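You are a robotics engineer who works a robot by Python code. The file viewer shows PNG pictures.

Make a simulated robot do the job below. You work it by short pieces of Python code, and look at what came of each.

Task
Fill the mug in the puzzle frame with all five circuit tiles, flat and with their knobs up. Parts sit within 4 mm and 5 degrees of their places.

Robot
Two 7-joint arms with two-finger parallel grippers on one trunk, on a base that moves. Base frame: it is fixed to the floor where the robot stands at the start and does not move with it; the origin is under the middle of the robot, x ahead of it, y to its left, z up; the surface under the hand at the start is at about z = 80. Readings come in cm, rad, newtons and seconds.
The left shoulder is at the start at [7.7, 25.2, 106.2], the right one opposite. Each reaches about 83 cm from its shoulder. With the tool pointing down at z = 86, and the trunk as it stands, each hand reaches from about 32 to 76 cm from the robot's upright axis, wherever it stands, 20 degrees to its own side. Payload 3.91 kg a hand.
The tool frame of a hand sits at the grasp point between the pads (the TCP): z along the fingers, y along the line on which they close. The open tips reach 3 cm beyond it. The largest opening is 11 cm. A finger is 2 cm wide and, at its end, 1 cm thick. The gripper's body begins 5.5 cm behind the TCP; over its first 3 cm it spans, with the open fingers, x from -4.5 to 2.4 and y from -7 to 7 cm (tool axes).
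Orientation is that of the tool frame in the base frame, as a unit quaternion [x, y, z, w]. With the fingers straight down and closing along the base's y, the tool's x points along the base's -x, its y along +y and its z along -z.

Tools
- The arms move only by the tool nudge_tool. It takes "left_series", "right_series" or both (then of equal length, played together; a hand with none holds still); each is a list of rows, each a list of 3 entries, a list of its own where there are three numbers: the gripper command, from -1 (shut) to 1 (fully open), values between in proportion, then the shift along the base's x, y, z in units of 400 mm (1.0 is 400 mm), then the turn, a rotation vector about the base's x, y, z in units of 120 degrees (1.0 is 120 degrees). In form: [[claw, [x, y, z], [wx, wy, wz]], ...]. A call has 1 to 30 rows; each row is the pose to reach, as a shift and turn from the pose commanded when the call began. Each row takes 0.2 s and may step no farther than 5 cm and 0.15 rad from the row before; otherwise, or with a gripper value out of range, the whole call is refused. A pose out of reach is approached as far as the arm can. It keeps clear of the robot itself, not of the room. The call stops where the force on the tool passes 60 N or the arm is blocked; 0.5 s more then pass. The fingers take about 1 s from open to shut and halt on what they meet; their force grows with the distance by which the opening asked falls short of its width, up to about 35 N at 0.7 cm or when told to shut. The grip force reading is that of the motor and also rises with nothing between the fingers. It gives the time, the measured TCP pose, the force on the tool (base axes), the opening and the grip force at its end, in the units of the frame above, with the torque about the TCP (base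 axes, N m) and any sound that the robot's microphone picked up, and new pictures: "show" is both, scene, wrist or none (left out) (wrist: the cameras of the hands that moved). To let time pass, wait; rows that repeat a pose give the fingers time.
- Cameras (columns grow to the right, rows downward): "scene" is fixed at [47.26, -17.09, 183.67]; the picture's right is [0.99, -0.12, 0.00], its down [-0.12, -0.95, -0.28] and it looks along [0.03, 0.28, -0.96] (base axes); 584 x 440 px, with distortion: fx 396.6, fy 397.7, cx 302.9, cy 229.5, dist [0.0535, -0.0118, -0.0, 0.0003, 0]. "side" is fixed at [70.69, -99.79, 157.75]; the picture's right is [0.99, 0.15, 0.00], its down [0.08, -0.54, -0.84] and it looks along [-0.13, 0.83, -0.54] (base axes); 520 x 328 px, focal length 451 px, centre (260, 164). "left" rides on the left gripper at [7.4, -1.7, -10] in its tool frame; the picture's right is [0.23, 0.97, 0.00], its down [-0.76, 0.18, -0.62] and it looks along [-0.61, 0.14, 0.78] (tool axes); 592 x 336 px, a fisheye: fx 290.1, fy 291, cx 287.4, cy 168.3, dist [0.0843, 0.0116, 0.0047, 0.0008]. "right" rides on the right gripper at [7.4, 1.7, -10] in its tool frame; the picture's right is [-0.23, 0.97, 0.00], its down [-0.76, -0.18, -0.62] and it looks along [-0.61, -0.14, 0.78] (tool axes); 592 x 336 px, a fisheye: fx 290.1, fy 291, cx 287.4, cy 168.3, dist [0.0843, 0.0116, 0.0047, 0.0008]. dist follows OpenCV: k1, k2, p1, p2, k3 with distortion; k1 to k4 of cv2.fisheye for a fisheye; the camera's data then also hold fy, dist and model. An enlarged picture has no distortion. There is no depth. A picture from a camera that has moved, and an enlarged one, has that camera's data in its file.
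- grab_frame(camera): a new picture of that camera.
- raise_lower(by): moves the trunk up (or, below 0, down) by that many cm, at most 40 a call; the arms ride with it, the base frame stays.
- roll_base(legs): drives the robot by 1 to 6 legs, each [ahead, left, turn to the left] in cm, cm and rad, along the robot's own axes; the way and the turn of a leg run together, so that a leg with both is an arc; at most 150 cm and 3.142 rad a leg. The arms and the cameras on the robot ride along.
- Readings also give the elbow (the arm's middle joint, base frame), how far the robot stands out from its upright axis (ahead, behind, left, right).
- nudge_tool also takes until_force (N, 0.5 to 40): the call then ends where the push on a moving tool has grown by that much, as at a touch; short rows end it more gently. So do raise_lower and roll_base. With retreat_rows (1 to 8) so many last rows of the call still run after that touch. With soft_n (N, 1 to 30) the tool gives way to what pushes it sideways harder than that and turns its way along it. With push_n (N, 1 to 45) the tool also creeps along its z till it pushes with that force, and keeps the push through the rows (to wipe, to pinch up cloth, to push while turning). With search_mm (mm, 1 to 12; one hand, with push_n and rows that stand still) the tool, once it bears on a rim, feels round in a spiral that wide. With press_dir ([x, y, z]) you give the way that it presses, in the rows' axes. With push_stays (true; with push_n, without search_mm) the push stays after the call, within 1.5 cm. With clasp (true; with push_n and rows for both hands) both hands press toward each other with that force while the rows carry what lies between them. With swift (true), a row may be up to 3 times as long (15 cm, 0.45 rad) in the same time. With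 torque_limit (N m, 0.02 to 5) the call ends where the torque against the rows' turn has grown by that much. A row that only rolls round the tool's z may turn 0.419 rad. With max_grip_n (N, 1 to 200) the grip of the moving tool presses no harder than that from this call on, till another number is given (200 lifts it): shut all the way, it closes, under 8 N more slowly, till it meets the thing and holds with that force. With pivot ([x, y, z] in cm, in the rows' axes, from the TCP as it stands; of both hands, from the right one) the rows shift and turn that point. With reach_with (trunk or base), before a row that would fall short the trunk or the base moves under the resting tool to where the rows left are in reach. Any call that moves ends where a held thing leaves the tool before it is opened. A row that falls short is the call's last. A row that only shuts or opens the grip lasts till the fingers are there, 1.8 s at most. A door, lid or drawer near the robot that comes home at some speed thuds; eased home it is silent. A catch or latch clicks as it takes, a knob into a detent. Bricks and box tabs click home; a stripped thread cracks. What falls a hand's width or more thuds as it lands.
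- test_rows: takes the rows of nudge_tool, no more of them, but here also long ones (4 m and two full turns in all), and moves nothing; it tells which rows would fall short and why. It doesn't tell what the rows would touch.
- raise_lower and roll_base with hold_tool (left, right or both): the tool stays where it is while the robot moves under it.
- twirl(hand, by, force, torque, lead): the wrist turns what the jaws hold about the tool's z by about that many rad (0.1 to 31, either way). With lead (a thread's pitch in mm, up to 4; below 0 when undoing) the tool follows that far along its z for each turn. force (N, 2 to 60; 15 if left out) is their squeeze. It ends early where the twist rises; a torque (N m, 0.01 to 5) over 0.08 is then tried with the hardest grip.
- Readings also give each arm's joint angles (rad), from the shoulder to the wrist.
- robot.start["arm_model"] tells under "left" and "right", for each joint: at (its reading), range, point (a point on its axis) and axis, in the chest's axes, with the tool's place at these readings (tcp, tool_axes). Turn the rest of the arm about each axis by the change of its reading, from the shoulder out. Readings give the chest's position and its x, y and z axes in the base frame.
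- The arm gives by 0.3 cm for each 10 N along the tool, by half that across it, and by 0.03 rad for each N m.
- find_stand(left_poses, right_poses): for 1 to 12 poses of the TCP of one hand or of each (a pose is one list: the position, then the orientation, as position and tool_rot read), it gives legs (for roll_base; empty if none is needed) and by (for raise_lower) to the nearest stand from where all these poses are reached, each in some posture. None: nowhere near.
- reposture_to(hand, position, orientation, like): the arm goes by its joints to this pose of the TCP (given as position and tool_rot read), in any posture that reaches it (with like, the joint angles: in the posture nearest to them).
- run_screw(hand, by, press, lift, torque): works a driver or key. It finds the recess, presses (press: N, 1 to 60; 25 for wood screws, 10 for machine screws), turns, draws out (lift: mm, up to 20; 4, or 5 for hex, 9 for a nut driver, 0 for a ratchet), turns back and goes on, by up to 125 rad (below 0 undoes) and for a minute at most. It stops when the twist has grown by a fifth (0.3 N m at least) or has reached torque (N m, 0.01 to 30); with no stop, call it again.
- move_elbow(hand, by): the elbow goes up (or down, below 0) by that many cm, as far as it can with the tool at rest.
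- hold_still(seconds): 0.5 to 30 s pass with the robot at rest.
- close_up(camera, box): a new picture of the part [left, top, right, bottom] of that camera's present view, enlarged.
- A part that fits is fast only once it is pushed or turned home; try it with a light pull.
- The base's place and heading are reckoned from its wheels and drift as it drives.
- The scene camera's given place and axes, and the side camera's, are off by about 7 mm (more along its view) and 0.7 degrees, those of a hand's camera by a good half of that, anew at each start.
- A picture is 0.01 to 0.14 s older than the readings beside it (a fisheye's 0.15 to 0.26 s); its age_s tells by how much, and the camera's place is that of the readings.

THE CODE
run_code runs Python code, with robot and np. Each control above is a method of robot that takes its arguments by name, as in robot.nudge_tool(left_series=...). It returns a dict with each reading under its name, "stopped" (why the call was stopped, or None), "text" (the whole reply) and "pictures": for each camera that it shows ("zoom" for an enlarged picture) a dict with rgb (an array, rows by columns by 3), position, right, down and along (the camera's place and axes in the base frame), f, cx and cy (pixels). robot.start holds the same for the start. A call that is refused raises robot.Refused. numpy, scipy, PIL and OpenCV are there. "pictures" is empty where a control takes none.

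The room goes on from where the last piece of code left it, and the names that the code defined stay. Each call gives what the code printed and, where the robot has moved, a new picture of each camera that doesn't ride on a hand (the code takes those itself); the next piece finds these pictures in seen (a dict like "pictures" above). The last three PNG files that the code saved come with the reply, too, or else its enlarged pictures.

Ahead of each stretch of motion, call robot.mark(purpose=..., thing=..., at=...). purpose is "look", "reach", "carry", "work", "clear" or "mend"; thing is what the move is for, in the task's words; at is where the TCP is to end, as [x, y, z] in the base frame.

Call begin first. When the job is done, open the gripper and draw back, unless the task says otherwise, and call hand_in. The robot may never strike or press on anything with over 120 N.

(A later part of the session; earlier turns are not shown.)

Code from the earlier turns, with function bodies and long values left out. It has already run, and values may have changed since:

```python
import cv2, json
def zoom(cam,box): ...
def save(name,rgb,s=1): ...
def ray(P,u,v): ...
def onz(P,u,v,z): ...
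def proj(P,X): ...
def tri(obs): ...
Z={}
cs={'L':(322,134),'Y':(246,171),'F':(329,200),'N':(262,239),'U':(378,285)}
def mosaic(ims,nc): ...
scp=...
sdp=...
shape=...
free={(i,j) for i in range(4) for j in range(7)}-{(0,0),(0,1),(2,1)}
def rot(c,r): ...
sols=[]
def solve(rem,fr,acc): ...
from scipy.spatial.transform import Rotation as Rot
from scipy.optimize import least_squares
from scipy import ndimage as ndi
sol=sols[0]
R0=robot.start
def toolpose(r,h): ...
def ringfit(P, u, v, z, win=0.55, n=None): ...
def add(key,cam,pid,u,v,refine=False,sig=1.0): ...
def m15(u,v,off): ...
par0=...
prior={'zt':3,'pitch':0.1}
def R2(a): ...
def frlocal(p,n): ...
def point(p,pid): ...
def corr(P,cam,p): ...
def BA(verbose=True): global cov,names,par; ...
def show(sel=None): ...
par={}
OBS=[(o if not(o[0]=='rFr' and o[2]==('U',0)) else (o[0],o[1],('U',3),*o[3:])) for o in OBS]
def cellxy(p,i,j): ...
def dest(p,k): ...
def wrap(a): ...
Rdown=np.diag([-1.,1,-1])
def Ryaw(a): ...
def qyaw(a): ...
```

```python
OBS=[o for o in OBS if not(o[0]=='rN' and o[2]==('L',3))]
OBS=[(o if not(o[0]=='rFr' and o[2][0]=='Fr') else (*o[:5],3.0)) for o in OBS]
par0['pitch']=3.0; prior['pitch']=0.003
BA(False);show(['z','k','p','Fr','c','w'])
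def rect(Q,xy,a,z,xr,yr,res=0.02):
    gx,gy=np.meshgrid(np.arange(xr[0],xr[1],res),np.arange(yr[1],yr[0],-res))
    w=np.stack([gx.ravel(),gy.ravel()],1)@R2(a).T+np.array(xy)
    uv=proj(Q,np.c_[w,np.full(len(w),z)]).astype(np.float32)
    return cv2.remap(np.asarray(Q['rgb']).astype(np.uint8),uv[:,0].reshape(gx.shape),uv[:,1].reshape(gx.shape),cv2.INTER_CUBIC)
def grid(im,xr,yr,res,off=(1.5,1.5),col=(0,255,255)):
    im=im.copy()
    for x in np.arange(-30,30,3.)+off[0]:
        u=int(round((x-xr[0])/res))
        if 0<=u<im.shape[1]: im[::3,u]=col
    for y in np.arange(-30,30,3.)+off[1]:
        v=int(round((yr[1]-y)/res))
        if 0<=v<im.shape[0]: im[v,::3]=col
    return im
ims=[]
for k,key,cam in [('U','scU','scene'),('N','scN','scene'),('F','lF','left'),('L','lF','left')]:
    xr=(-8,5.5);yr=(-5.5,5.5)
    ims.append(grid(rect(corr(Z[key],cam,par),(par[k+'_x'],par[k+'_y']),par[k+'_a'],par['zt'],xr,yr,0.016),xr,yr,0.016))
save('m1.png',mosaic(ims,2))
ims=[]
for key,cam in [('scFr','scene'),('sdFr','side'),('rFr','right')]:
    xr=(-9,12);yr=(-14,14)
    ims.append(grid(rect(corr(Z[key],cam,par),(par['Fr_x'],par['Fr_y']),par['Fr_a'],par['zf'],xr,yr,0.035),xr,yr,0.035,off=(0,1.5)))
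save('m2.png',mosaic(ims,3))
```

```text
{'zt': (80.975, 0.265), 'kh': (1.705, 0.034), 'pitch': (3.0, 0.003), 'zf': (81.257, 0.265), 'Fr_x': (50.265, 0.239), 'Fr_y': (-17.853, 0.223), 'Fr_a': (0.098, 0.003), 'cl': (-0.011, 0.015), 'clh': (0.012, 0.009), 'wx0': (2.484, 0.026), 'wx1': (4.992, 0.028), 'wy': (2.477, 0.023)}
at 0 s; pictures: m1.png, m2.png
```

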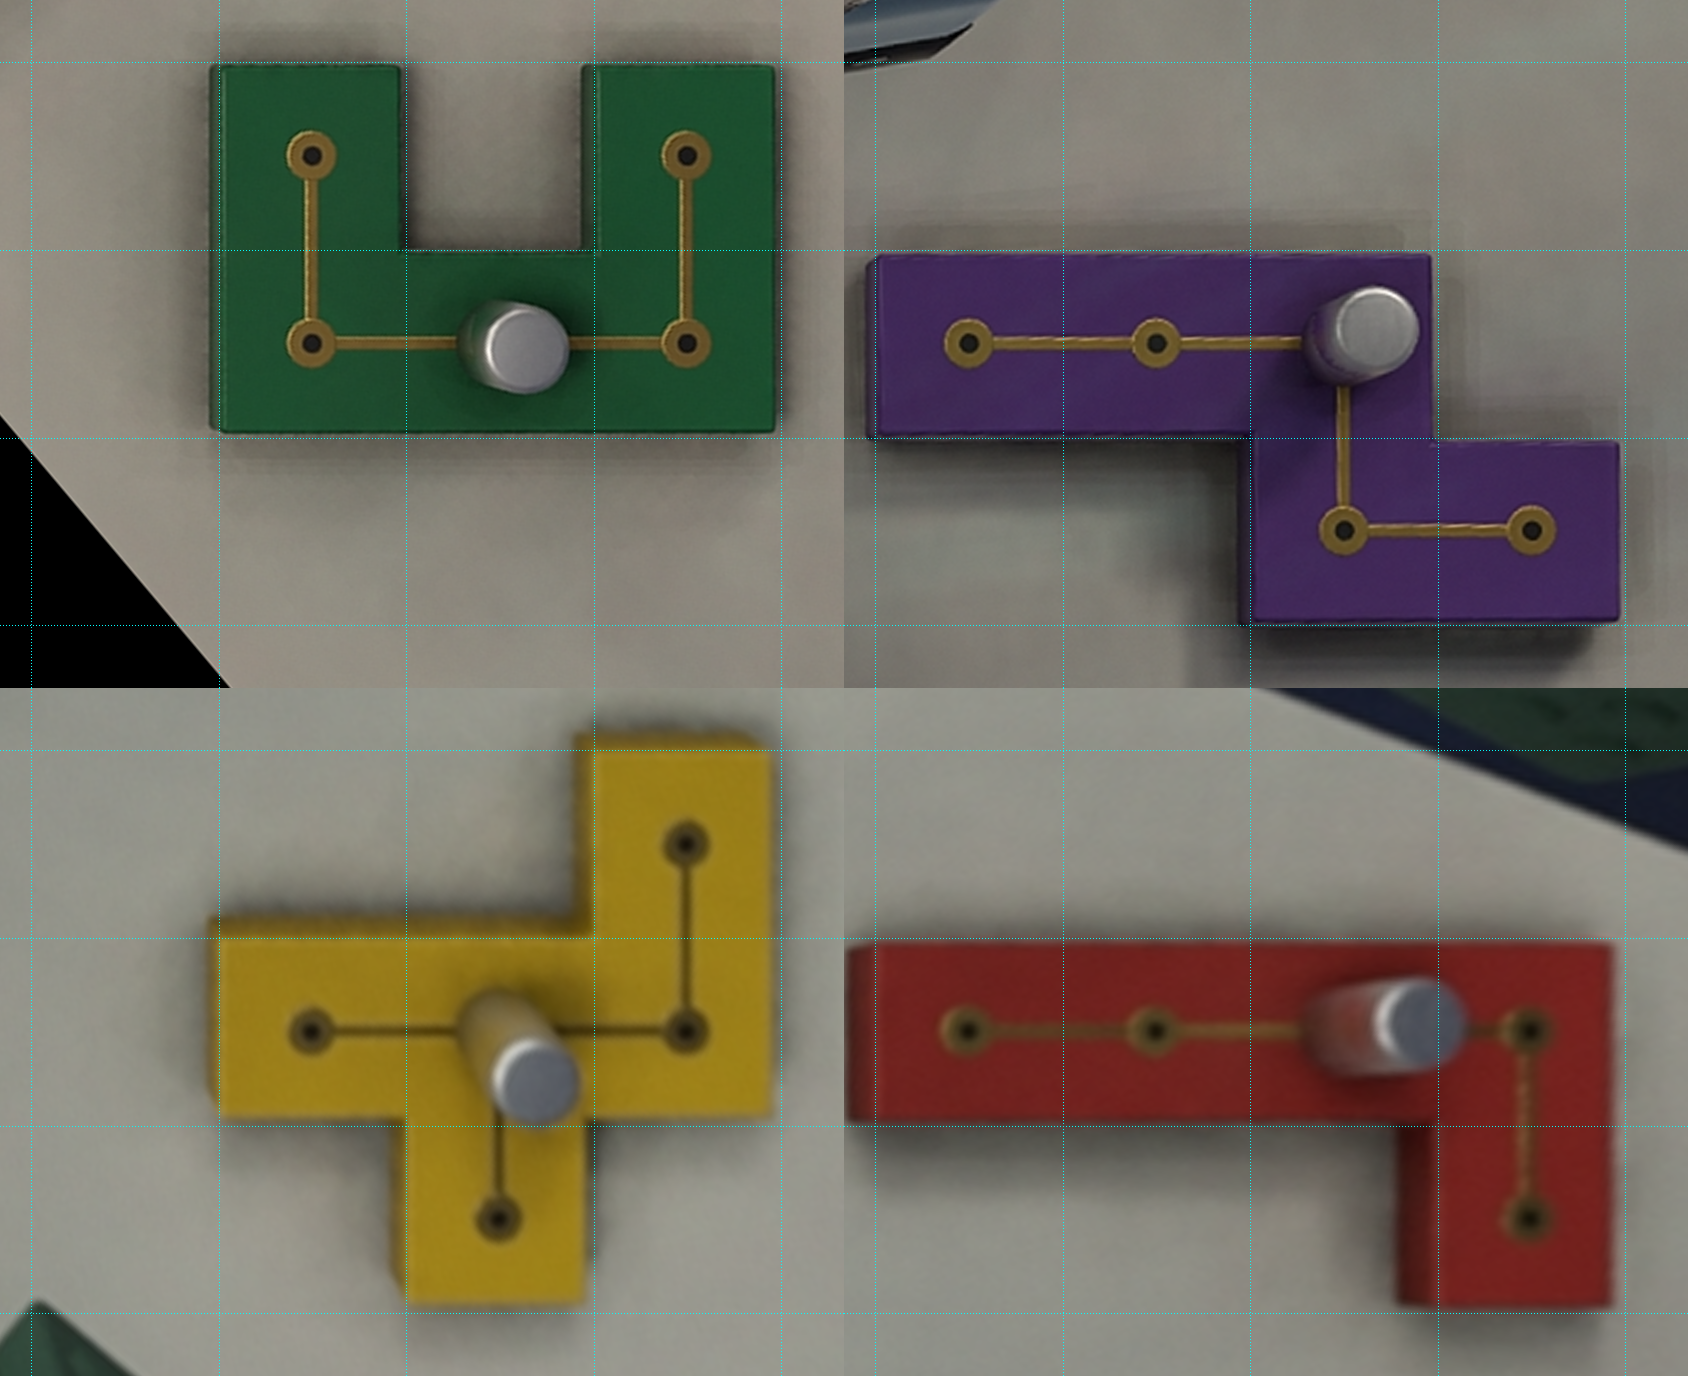

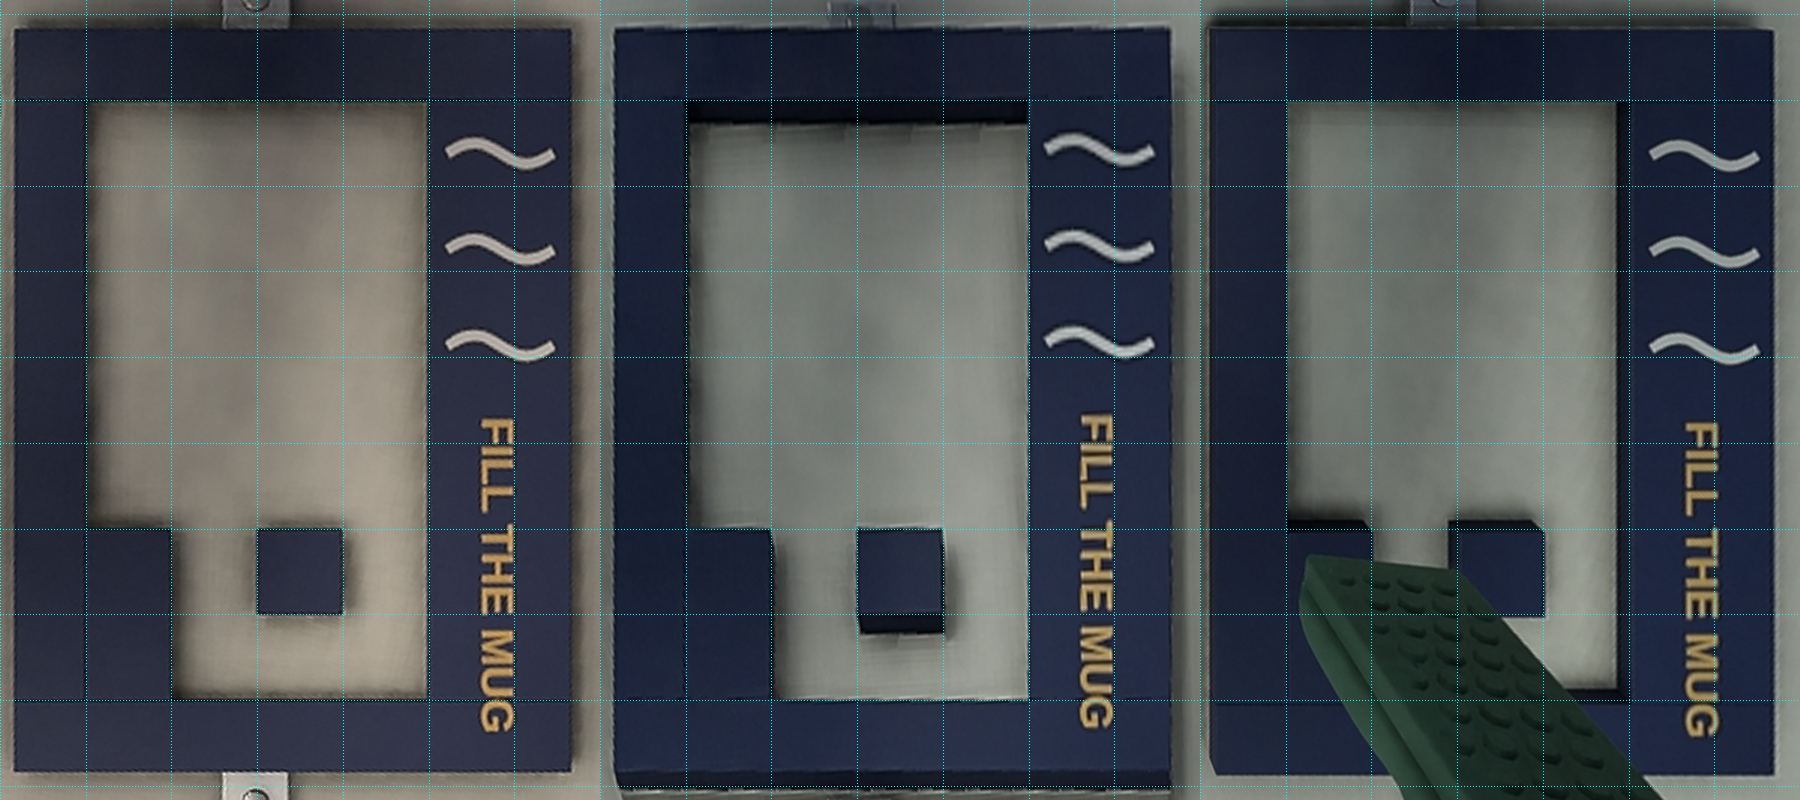

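```python
from scipy.spatial.transform import Slerp
CMD={h:[*toolpose(R0,h),1.0] for h in ['left','right']}
def gcmd(op): return float(np.clip(op/11*2-1,-1,1))
def path(h,wps,vmax=3.6,wmax=0.12,nmin=3,blend=3.0,grip=None,gspan=(0,1),rspan=(0,1),Rend=None,start=None):
    """wps: list of positions; corners rounded; returns absolute list (g,pos,R)"""
    p0,Ra,g0=start if start is not None else CMD[h]
    Rb=Ra if Rend is None else Rend; g1=g0 if grip is None else grip
    pts=[np.array(p0,float)]+[np.array(w,float) for w in wps]; dense=[pts[0]]
    for i in range(1,len(pts)-1):
        a,b,c=pts[i-1],pts[i],pts[i+1]
        la,lc=np.linalg.norm(b-a),np.linalg.norm(c-b)
        s=b+(a-b)/la*min(blend,la*0.5); e=b+(c-b)/lc*min(blend,lc*0.5)
        for t in np.linspace(0,1,12): dense.append((1-t)**2*s+2*t*(1-t)*b+t*t*e)
    dense.append(pts[-1]); dense=np.array(dense)
    S=np.r_[0,np.cumsum(np.linalg.norm(np.diff(dense,axis=0),axis=1)+1e-9)]
    rv=Rot.from_matrix(Rb@Ra.T).as_rotvec()
    def ease(t,r=0.25):
        t=np.clip(t,0,1); v=1/(1-r)
        return np.where(t<r,v*t*t/(2*r),np.where(t>1-r,1-v*(1-t)**2/(2*r),v*(t-r/2)))
    for n in range(nmin,31):
        t=np.arange(0,n+1)/n; s=ease(t)*S[-1]
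        f=ease((t-rspan[0])/(rspan[1]-rspan[0]),0.2)
        if np.diff(s).max()<=vmax and np.diff(f).max()*np.linalg.norm(rv)<=wmax: break
    gf=np.clip((t-gspan[0])/(gspan[1]-gspan[0]),0,1)
    return [(g0+(g1-g0)*gf[i],np.array([np.interp(s[i],S,dense[:,k]) for k in range(3)]),Rot.from_rotvec(rv*f[i]).as_matrix()@Ra) for i in range(1,n+1)]
def torows(h,ab):
    p0,Ra,_=CMD[h]
    return [[float(g),((p-p0)/40).tolist(),(Rot.from_matrix(R@Ra.T).as_rotvec()/np.radians(120)).tolist()] for g,p,R in ab]
def yawof(R): return np.arctan2(-R[0,1],R[1,1])
def test(h,poses):
    r=robot.test_rows(**{h+'_series':torows(h,[(0,np.array(p,float),Ryaw(np.radians(a))) for p,a in poses])}); print(h,r['text'])
def kp(k,z): return [par[k+'_x'],par[k+'_y'],z]
def dp(k,z): return [*dest(par,k)[0],z]
test('right',[(kp('N',90),10),(kp('N',84.2),10),(kp('N',90),10),(dp('N',88),25),(dp('N',84.7),25),(dp('N',90),25),(kp('U',90),-10),(kp('U',84.2),-10),(kp('U',90),-10),(dp('U',88),43),(dp('U',84.7),43)])
test('left',[(kp('Y',90),10),(kp('Y',84.2),10),(kp('Y',90),10),(dp('Y',88),-25),(dp('Y',84.7),-25)])
test('left',[(kp('F',90),-50),(kp('F',84.2),-50),(kp('F',90),-50),(dp('F',88),6),(dp('F',84.7),6)])
test('left',[(kp('L',90),40),(kp('L',84.2),40),(kp('L',90),40),(dp('L',88),-71),(dp('L',84.7),-71)])
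print(robot.find_stand(right_poses=[kp(k,84.2)+qyaw(0) for k in 'UN']+[dp(k,84.7)+qyaw(0.5) for k in 'UN'],left_poses=[kp(k,84.2)+qyaw(0) for k in 'YFL']+[dp(k,84.7)+qyaw(-0.5) for k in 'YFL'])['text'])
```

```text
right right hand would fall short: row 7, 8, 9 (row 7: the arm is stretched; short by 1.9 cm and 0.052 rad; another posture of the arm reaches the last pose; with reach_with the robot looks for a place from which the rows are in reach)
left left hand would fall short: row 4, 5 (row 4: joint 2 at its end (1 is at the shoulder); short by 28.9 cm and 0.367 rad; no clear posture reaches the last pose from here; it does with the base -7.1 cm ahead and -7.1 to the left; it does with the tool turned by [-0.244, 0.105, 0.0] rad about the base axes; with reach_with the robot looks for a place from which the rows are in reach)
left left hand would fall short: row 1, 2, 3, 4, 5 (row 1: joint 2 at its end (1 is at the shoulder); short by 0.6 cm and 0.017 rad; another posture of the arm reaches the last pose; with reach_with the robot looks for a place from which the rows are in reach)
left left hand would fall short: row 4, 5 (row 4: joint 2 at its end (1 is at the shoulder); short by 43.1 cm and 1.257 rad; no clear posture reaches the last pose from here; it does with the base 0.0 cm ahead and -20.0 to the left; it does with the tool turned by [-0.489, -0.175, 0.0] rad about the base axes; with reach_with the robot looks for a place from which the rows are in reach)
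legs: None
by: None
at 0 s; pictures: scene, side
```

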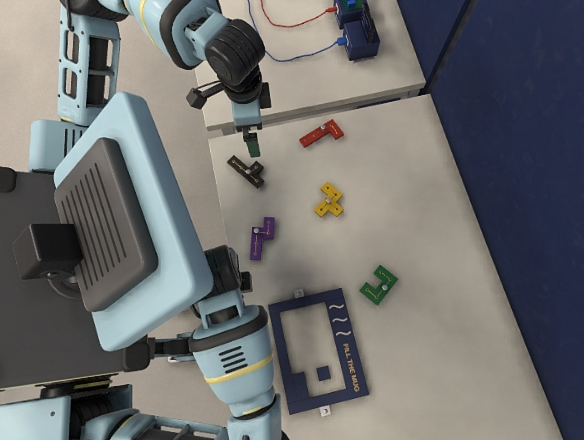

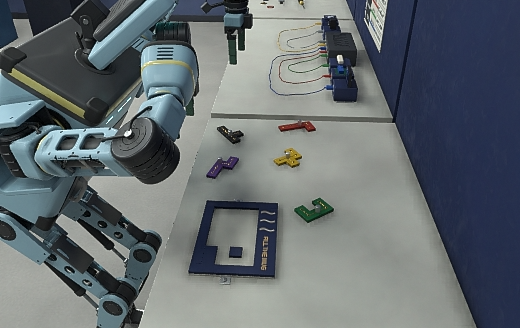

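```python
for yw in [0,0.5]:
    print(robot.find_stand(right_poses=[kp(k,84.2)+qyaw(yw) for k in 'UNYFL']+[dp(k,84.7)+qyaw(0.0) for k in 'UYFL']+[kp('L',90)+qyaw(yw),kp('U',90)+qyaw(yw)])['text'])
a=zoom('side',[0,100,260,328]); b=zoom('scene',[0,0,300,230]); c=zoom('scene',[0,200,300,440])
save('m1.png',mosaic([a['rgb'],b['rgb'],c['rgb']],3))
S=corr(R0['pictures']['scene'],'scene',par)
for uv in [(208,138),(222,225),(430,95),(206,126),(193,70),(424,85),(540,430)]: print(uv,onz(S,*uv,80).round(1))
D=corr(R0['pictures']['side'],'side',par)
for uv in [(211,118),(140,320),(165,250),(393,123),(211,113)]: print(uv,onz(D,*uv,80).round(1))
```

```text
legs: [[7.5, 15.0, 0.0], [0.0, 0.0, 0.524]]
by: 10.0
legs: [[7.5, 15.0, 0.0], [0.0, 0.0, 0.524]]
by: 10.0
(208, 138) [28.2 44.4 80. ]
(222, 225) [30.3 17.4 80. ]
(430, 95) [95.5 50.2 80. ]
(206, 126) [27.9 48.4 80. ]
(193, 70) [25.3 68.1 80. ]
(424, 85) [94.5 53.9 80. ]
(540, 430) [100.5 -41.8  80. ]
(211, 118) [29.  44.1 80. ]
(140, 320) [ 36.7 -44.9  80. ]
(165, 250) [ 35.1 -24.7  80. ]
(393, 123) [95.  50.5 80. ]
(211, 113) [28. 48. 80.]
at 0 s; pictures: scene, side, m1.png
```

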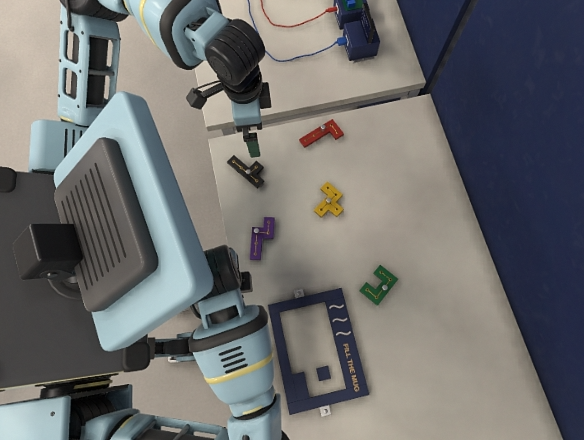

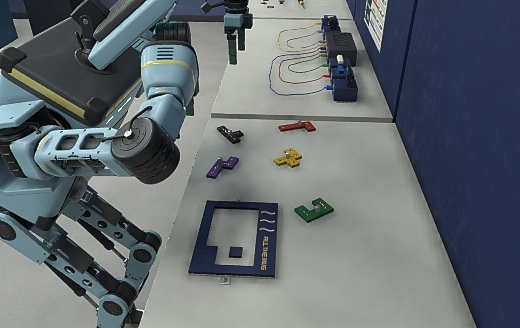

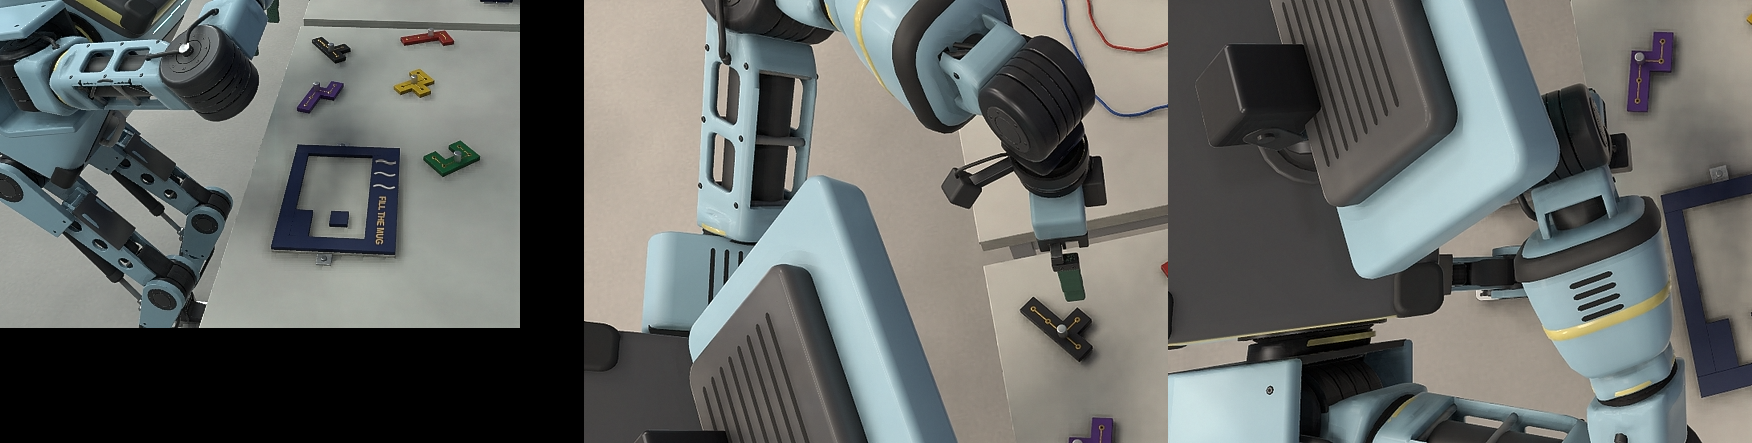

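```python
a=zoom('scene',[190,95,290,170]); b=zoom('side',[90,230,200,328]); c=zoom('right',[0,0,200,130]); d=zoom('right',[330,0,520,90]); e=zoom('left',[330,0,592,150]); f=zoom('scene',[130,300,230,400])
save('m1.png',mosaic([x['rgb'] for x in [a,b,c,d,e,f]],3))
Z.update(ta=a,tb=b,tc=c,td=d,te=e,tf=f)
print([x['rgb'].shape for x in [a,b,c,d,e,f]])
```

```text
[(443, 584, 3), (328, 520, 3), (592, 592, 3), (592, 592, 3), (592, 592, 3), (443, 584, 3)]
at 0 s; pictures: m1.png
```

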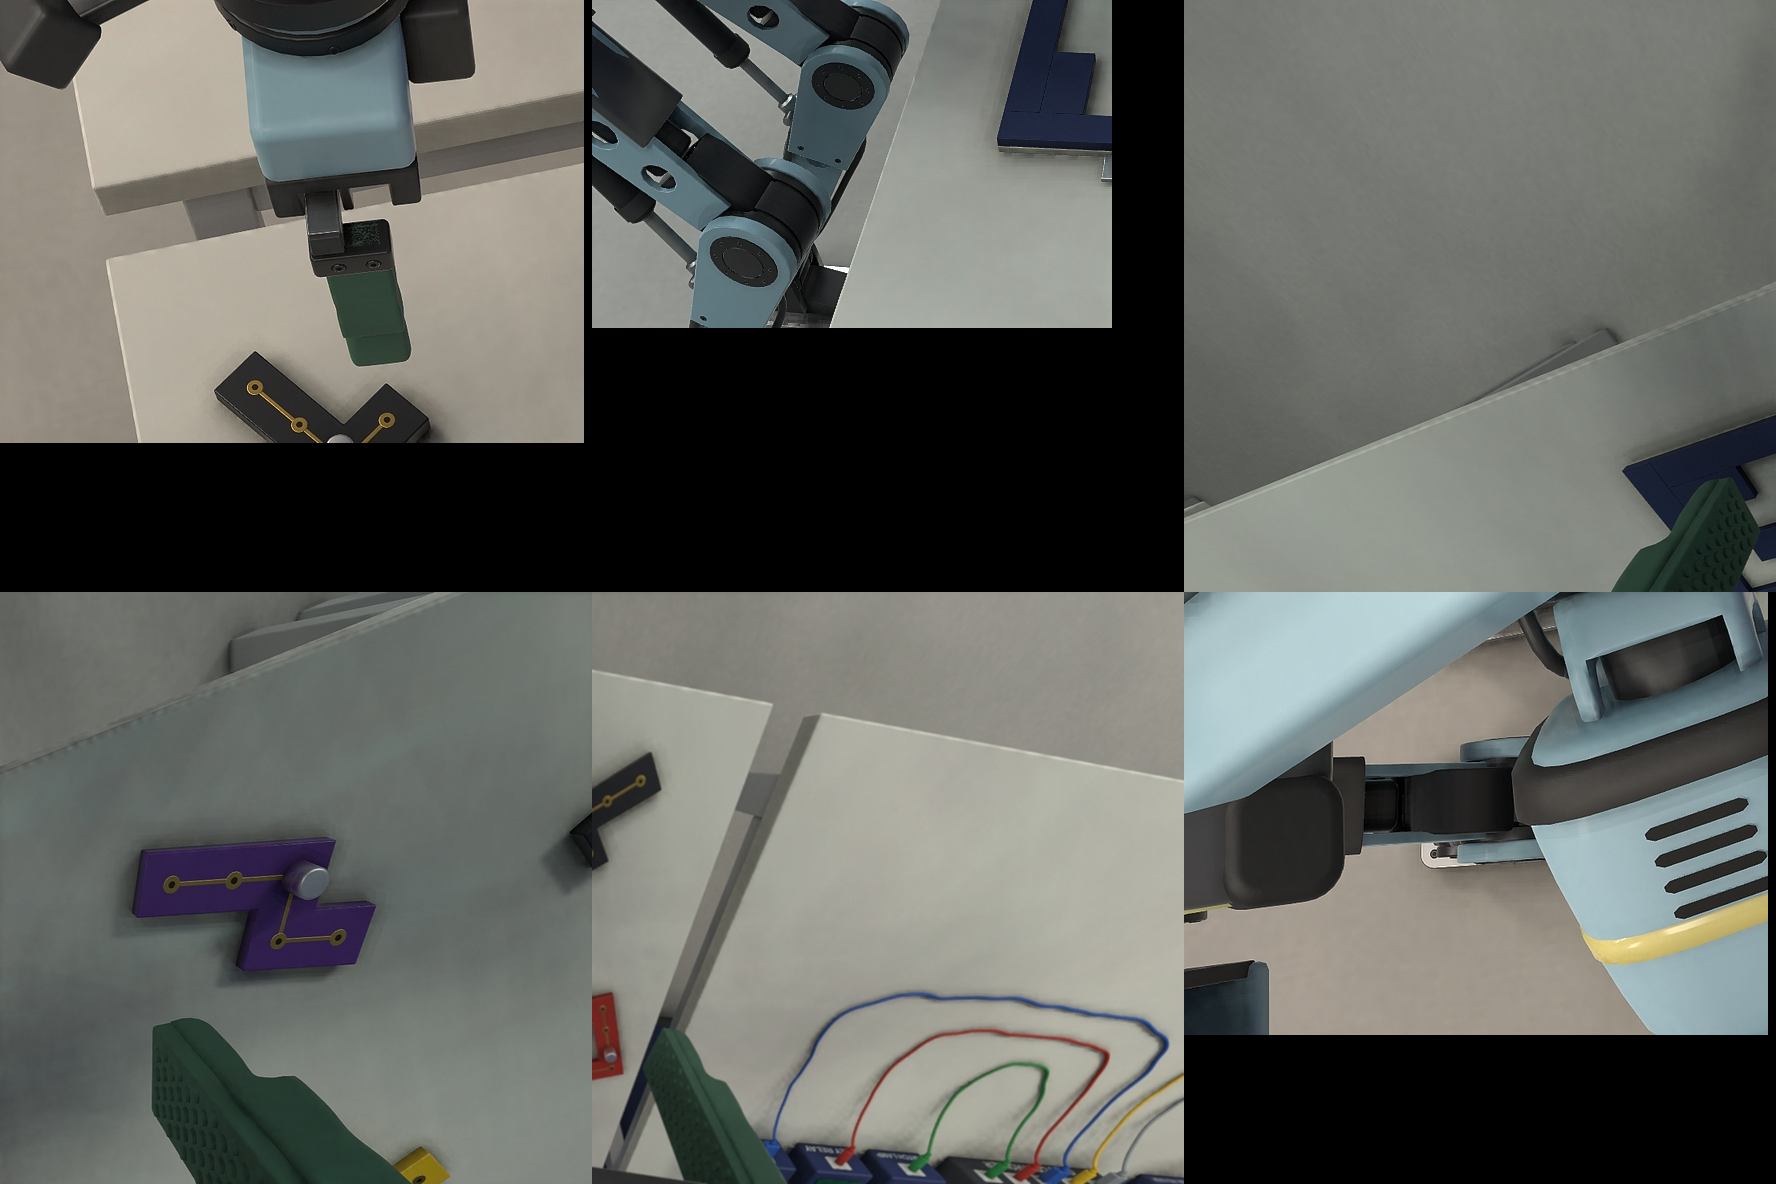

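```python
Qb=corr(Z['tb'],'side',par)
s=least_squares(lambda x:np.r_[proj(Qb,[x[0],-x[1]+0.2,x[2]])[0]-[150,258],proj(Qb,[x[0],x[1]+0.2-x[3],x[2]])[0]-[251,86],(x[3]-9)*0.5],[20,15,45,9]);print('knee',s.x,s.fun)
Qf=corr(Z['tf'],'scene',par)
for z in [5,15,45]: print('foot',z,onz(Qf,1422-1184,860-592,z).round(1),onz(Qf,1460-1184,855-592,z).round(1))
Qc=corr(Z['tc'],'right',par);Qd=corr(Z['td'],'right',par);Qe=corr(Z['te'],'left',par);Qa=corr(Z['ta'],'scene',par)
for z in [0,5]: print('grey right',onz(Qc,426,330,z).round(1),'legs left',onz(Qd,230,650-592,z).round(1),onz(Qd,300,615-592,z).round(1))
print('nb leg',[onz(Qa,u,v,75).round(1) for u,v in [(185,200),(250,190)]])
AM=R0['arm_model']
def fk(h,q):
    m=AM[h];T=np.eye(4)
    for i in range(7):
        ax=np.array(m['axis'][i]);ax/=np.linalg.norm(ax);p=np.array(m['point'][i]);R=Rot.from_rotvec(ax*(q[i]-m['at'][i])).as_matrix()
        M=np.eye(4);M[:3,:3]=R;M[:3,3]=p-R@p;T=T@M
    return T[:3,:3]@np.array(m['tcp'])+T[:3,3],T[:3,:3]@np.array(m['tool_axes']).T
def rel(p,a,st):
    xy=R2(-st[2])@(np.array(p[:2])-st[:2]); return [*xy,p[2]],a-np.degrees(st[2])
seq=[('N',10),('U',-10),('F',-15),('Y',40),('L',70)]
for st in [(0,15,20),(0,20,15),(3,15,25),(0,25,6),(0,30,6),(2,20,20)]:
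    st=np.array([st[0],st[1],np.radians(st[2])],float)
    sh=st[:2]+R2(st[2])@[7.7,-25.2]
    print(st.round(2),'shoulder',sh.round(1),{k:round(float(np.linalg.norm(np.array(kp(k,0)[:2])-sh)),1) for k in cs},{k:round(float(np.linalg.norm(dest(par,k)[0]-sh)),1) for k in cs})
```

```text
knee [10.76834011 15.99864471 43.37361606  9.00000545] [ 3.56413251e+00  1.89074423e+00 -4.04877812e+00 -2.14784530e+00
  2.72299120e-06]
foot 5 [ -8.9 -14.3   5. ] [ -5.3 -14.3   5. ]
foot 15 [ -5.7 -14.5  15. ] [ -2.3 -14.5  15. ]
foot 45 [  3.8 -15.1  45. ] [  6.6 -15.1  45. ]
grey right [ 44.8 -78.8   0. ] legs left [33.6 40.8  0. ] [32.1 49.4  0. ]
grey right [ 44.2 -75.6   5. ] legs left [33.4 38.9  5. ] [32.  47.1  5. ]
nb leg [array([31.7, 50. , 75. ]), array([35.1, 50.2, 75. ])]
[ 0.   15.    0.35] shoulder [15.9 -6. ] {'L': 66.7, 'Y': 43.8, 'F': 51.3, 'N': 31.1, 'U': 54.9} {'L': 43.1, 'Y': 32.3, 'F': 32.9, 'N': 36.4, 'U': 38.7}
[ 0.   20.    0.26] shoulder [14.  -2.3] {'L': 65.5, 'Y': 41.9, 'F': 51.2, 'N': 30.4, 'U': 56.9} {'L': 46.4, 'Y': 35.6, 'F': 35.6, 'N': 39.7, 'U': 41.2}
[ 3.   15.    0.44] shoulder [20.6 -4.6] {'L': 62.4, 'Y': 40.2, 'F': 46.5, 'N': 26.5, 'U': 50.1} {'L': 39.5, 'Y': 28.6, 'F': 28.5, 'N': 32.8, 'U': 34.2}
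[ 0.  25.   0.1] shoulder [10.3  0.7] {'L': 66.2, 'Y': 41.9, 'F': 53.4, 'N': 32.2, 'U': 60.8} {'L': 51.1, 'Y': 40.3, 'F': 40.0, 'N': 44.4, 'U': 45.5}
[ 0.  30.   0.1] shoulder [10.3  5.7] {'L': 63.2, 'Y': 38.4, 'F': 51.8, 'N': 30.5, 'U': 61.5} {'L': 53.6, 'Y': 42.9, 'F': 41.9, 'N': 47.1, 'U': 47.1}
[ 2.   20.    0.35] shoulder [17.9 -1. ] {'L': 61.8, 'Y': 38.5, 'F': 47.2, 'N': 26.4, 'U': 53.1} {'L': 43.6, 'Y': 32.8, 'F': 32.3, 'N': 37.0, 'U': 37.8}
at 0 s; pictures: none, as the robot has not moved
```

```python
def test_st(st,items):
    poses=[]
    for k,a in items:
        da=np.degrees(wrap(dest(par,k)[1]-par[k+'_a']))
        for p,aa in [(kp(k,89),a),(kp(k,84.2),a),(kp(k,89),a),(dp(k,88),a+da),(dp(k,84.6),a+da),(dp(k,89),a+da)]: poses.append(rel(p,aa,st))
    test('right',poses)
for st in [(4,28,6),(5,25,12),(3,25,15),(5,22,15),(5,30,6)]:
    s_=np.array([st[0],st[1],np.radians(st[2])],float); print(st)
    test_st(s_,[('N',-9),('Y',41)]); test_st(s_,[('L',60)]); test_st(s_,[('F',-45),('U',-45)])
```

```text
(4, 28, 6)
right every row is in reach
right right hand would fall short: row 1, 2, 3 (row 1: joint 7 at its end (1 is at the shoulder); short by 1.0 cm and 0.035 rad; another posture of the arm reaches the last pose; with reach_with the robot looks for a place from which the rows are in reach)
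right every row is in reach
(5, 25, 12)
right right hand would fall short: row 1, 2, 3, 4, 10 (row 1: joint 4 at its end (1 is at the shoulder); short by 1.1 cm and 0.017 rad; another posture of the arm reaches the last pose; with reach_with the robot looks for a place from which the rows are in reach)
right every row is in reach
right every row is in reach
(3, 25, 15)
right right hand would fall short: row 4 (row 4: joint 4 at its end (1 is at the shoulder); short by 35.9 cm and 0.262 rad; another posture of the arm reaches the last pose; with reach_with the robot looks for a place from which the rows are in reach)
right every row is in reach
right every row is in reach
(5, 22, 15)
right right hand would fall short: row 1, 3, 4, 10, 11 (row 1: joint 4 at its end (1 is at the shoulder); short by 0.6 cm and 0.017 rad; another posture of the arm reaches the last pose; with reach_with the robot looks for a place from which the rows are in reach)
right every row is in reach
right every row is in reach
(5, 30, 6)
right every row is in reach
right every row is in reach
right every row is in reach
at 0 s; pictures: scene, side
```

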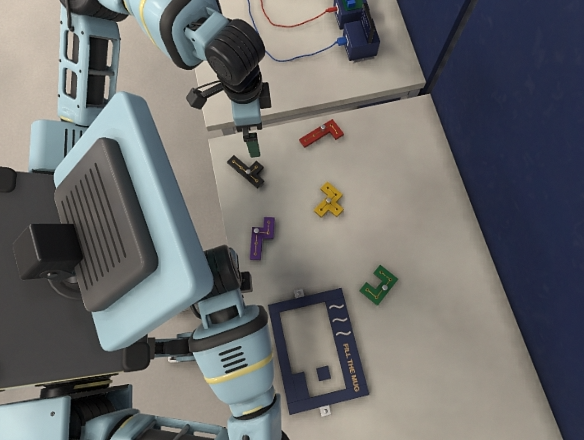

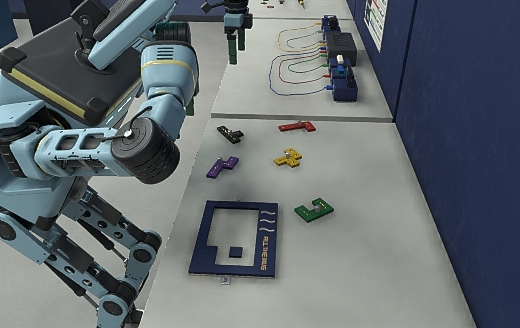

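```python
for st in [(4.5,30,6),(3,29,5),(6,31,7),(6,29,7),(3,31,5)]:
    s_=np.array([st[0],st[1],np.radians(st[2])],float); print(st)
    test_st(s_,[('N',-9),('Y',41)]); test_st(s_,[('L',52)]); test_st(s_,[('F',-45),('U',-45)])
```

```text
(4.5, 30, 6)
right every row is in reach
right every row is in reach
right every row is in reach
(3, 29, 5)
right every row is in reach
right every row is in reach
right every row is in reach
(6, 31, 7)
right right hand would fall short: row 1, 2, 3, 4 (row 1: joint 4 at its end (1 is at the shoulder); short by 3.5 cm and 0.035 rad; another posture of the arm reaches the last pose; with reach_with the robot looks for a place from which the rows are in reach)
right every row is in reach
right every row is in reach
(6, 29, 7)
right right hand would fall short: row 1, 2, 3, 4 (row 1: joint 4 at its end (1 is at the shoulder); short by 1.9 cm and 0.017 rad; another posture of the arm reaches the last pose; with reach_with the robot looks for a place from which the rows are in reach)
right every row is in reach
right every row is in reach
(3, 31, 5)
right every row is in reach
right every row is in reach
right every row is in reach
at 0 s; pictures: scene, side
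```

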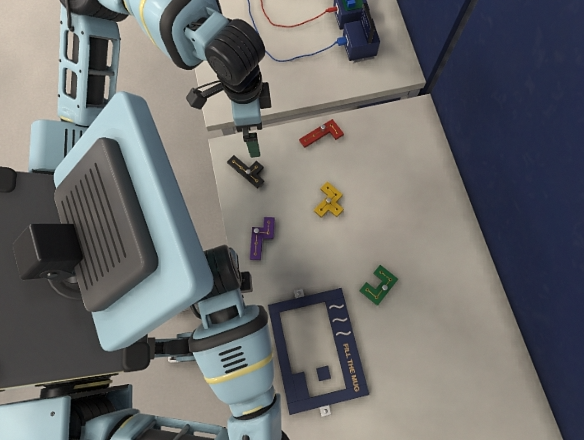

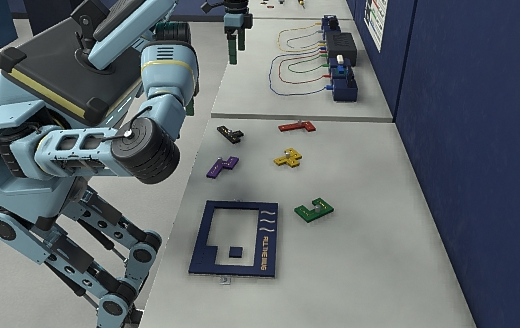

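```python
robot.mark(purpose='reach',thing='purple circuit tile',at=[40.0,28.5,106.7])
r=robot.roll_base(legs=[[5.0,29.9,0.095]])
print(r['text'])
LAST=r
g=robot.grab_frame(camera='right'); save('m1.png',g['pictures']['right']['rgb'],2)
print(g['text'])
```

```text
time: 3.3
left_position: [43.95, 60.98, 113.37]
left_tool_rot: [-0.048, 0.999, 0.0, 0.0]
left_wrist_force: [0.0, -0.6, -0.3]
left_ft_torque: [0.04, 0.01, 0.01]
left_opening: 11.02
left_gripper_force: 0.1
left_joint angles: [0.133, 2.356, 0.873, 1.812, 2.316, -1.635, 0.77]
left_elbow: [18.68, 78.25, 128.45]
right_position: [39.92, 27.83, 106.69]
right_tool_rot: [-0.047, 0.999, 0.001, 0.0]
right_wrist_force: [0.6, 0.0, -0.5]
right_ft_torque: [-0.02, 0.01, -0.03]
right_opening: 10.99
right_gripper_force: 0.1
right_joint angles: [2.337, 0.333, -1.145, 1.99, -1.173, 1.923, -1.37]
right_elbow: [45.4, -0.19, 114.05]
trunk travel left (down, up): [-32.5, 18.9]
robot x, y, heading: [2.95, 29.55, 0.093]
stands out: [48.6, 31.1, 55.1, 40.3]
chest position: [9.32, 30.01, 107.17]
chest axes: [[0.8417, 0.0818, -0.5337], [-0.0964, 0.9953, 0.0005], [0.5312, 0.051, 0.8457]]
taken
at 3 s; pictures: scene, side, m1.png
```

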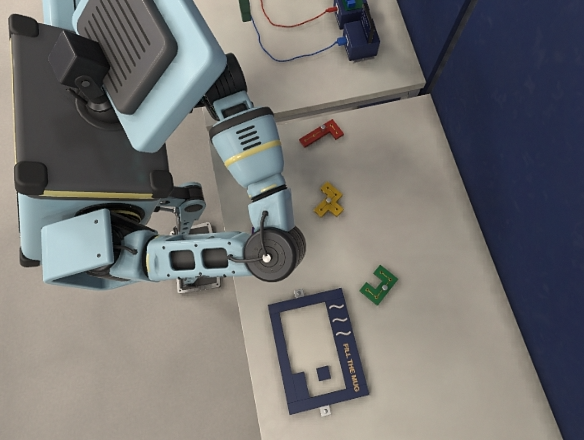

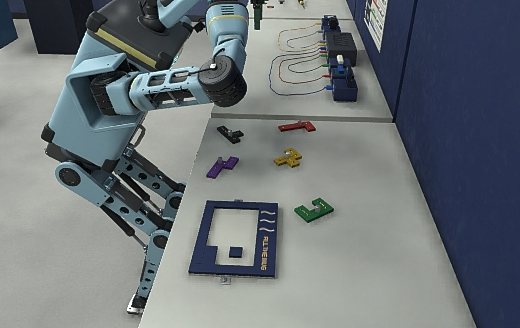

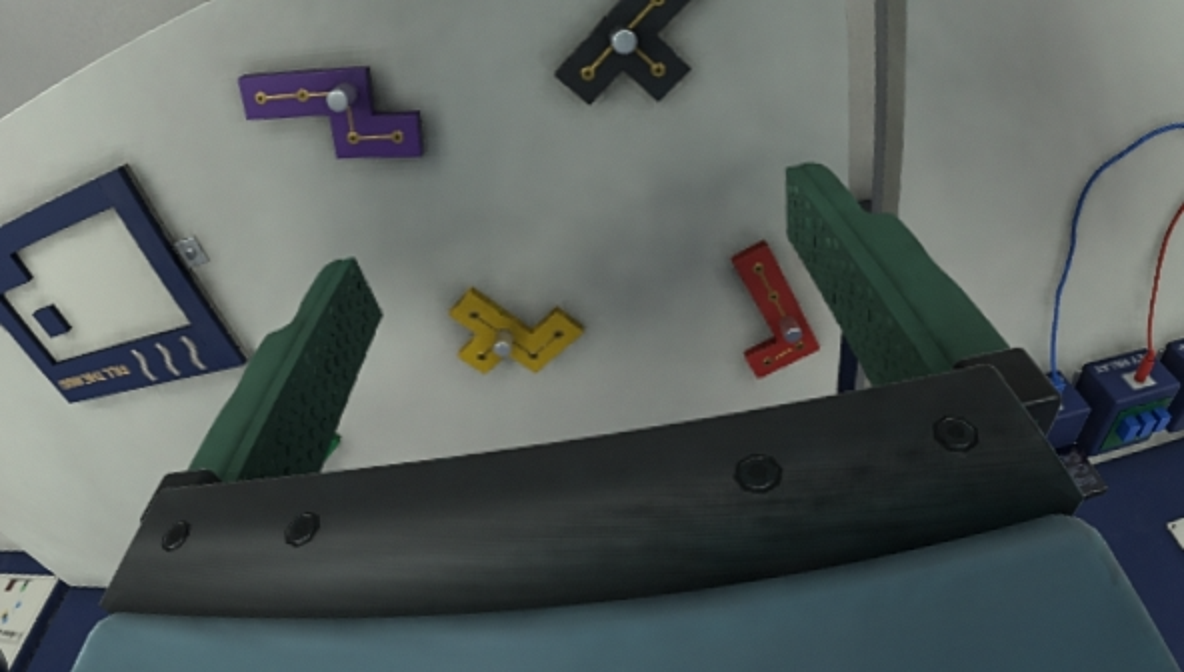

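```python
for k in ['rN','rFr','lF']: print(k,{a:b for a,b in Z[k].items() if a!='rgb'})
print({a:b for a,b in g['pictures']['right'].items() if a!='rgb'}); print(g.keys(), r['right_tool_rot'], r['right_position'])
```

```text
rN {'position': array([ 28.75,  -3.31, 116.59]), 'right': array([0.2297, 0.9732, 0.0026]), 'down': array([ 0.7599, -0.181 ,  0.6243]), 'along': array([ 0.608 , -0.1414, -0.7812]), 'f': 451.8, 'cx': -131.4, 'cy': 493.1, 'age_s': 0.221}
rFr {'position': array([ 28.75,  -3.31, 116.59]), 'right': array([0.2297, 0.9732, 0.0026]), 'down': array([ 0.7599, -0.181 ,  0.6243]), 'along': array([ 0.608 , -0.1414, -0.7812]), 'f': 644.8, 'cx': 456.4, 'cy': 384.1, 'age_s': 0.221}
lF {'position': array([ 35.95,  25.74, 123.28]), 'right': array([-2.276e-01,  9.737e-01,  2.000e-04]), 'down': array([0.7622, 0.1781, 0.6224]), 'along': array([ 0.606 ,  0.1418, -0.7827]), 'f': 686.2, 'cx': 346.3, 'cy': 509.4, 'age_s': 0.195}
{'position': array([ 32.38,  28.9 , 116.67]), 'right': array([0.1343, 0.9909, 0.0022]), 'down': array([ 0.7744, -0.1063,  0.6237]), 'along': array([ 0.6183, -0.0821, -0.7816]), 'f': 290.1, 'cx': 287.4, 'cy': 168.3, 'fy': 291.0, 'dist': array([0.0843, 0.0116, 0.0047, 0.0008]), 'model': 'fisheye', 'age_s': 0.222}
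dict_keys(['stopped', 'text', 'taken', 'pictures']) [-0.047, 0.999, 0.001, 0.0] [39.92, 27.83, 106.69]
at 3 s; pictures: none, as the robot has not moved
```

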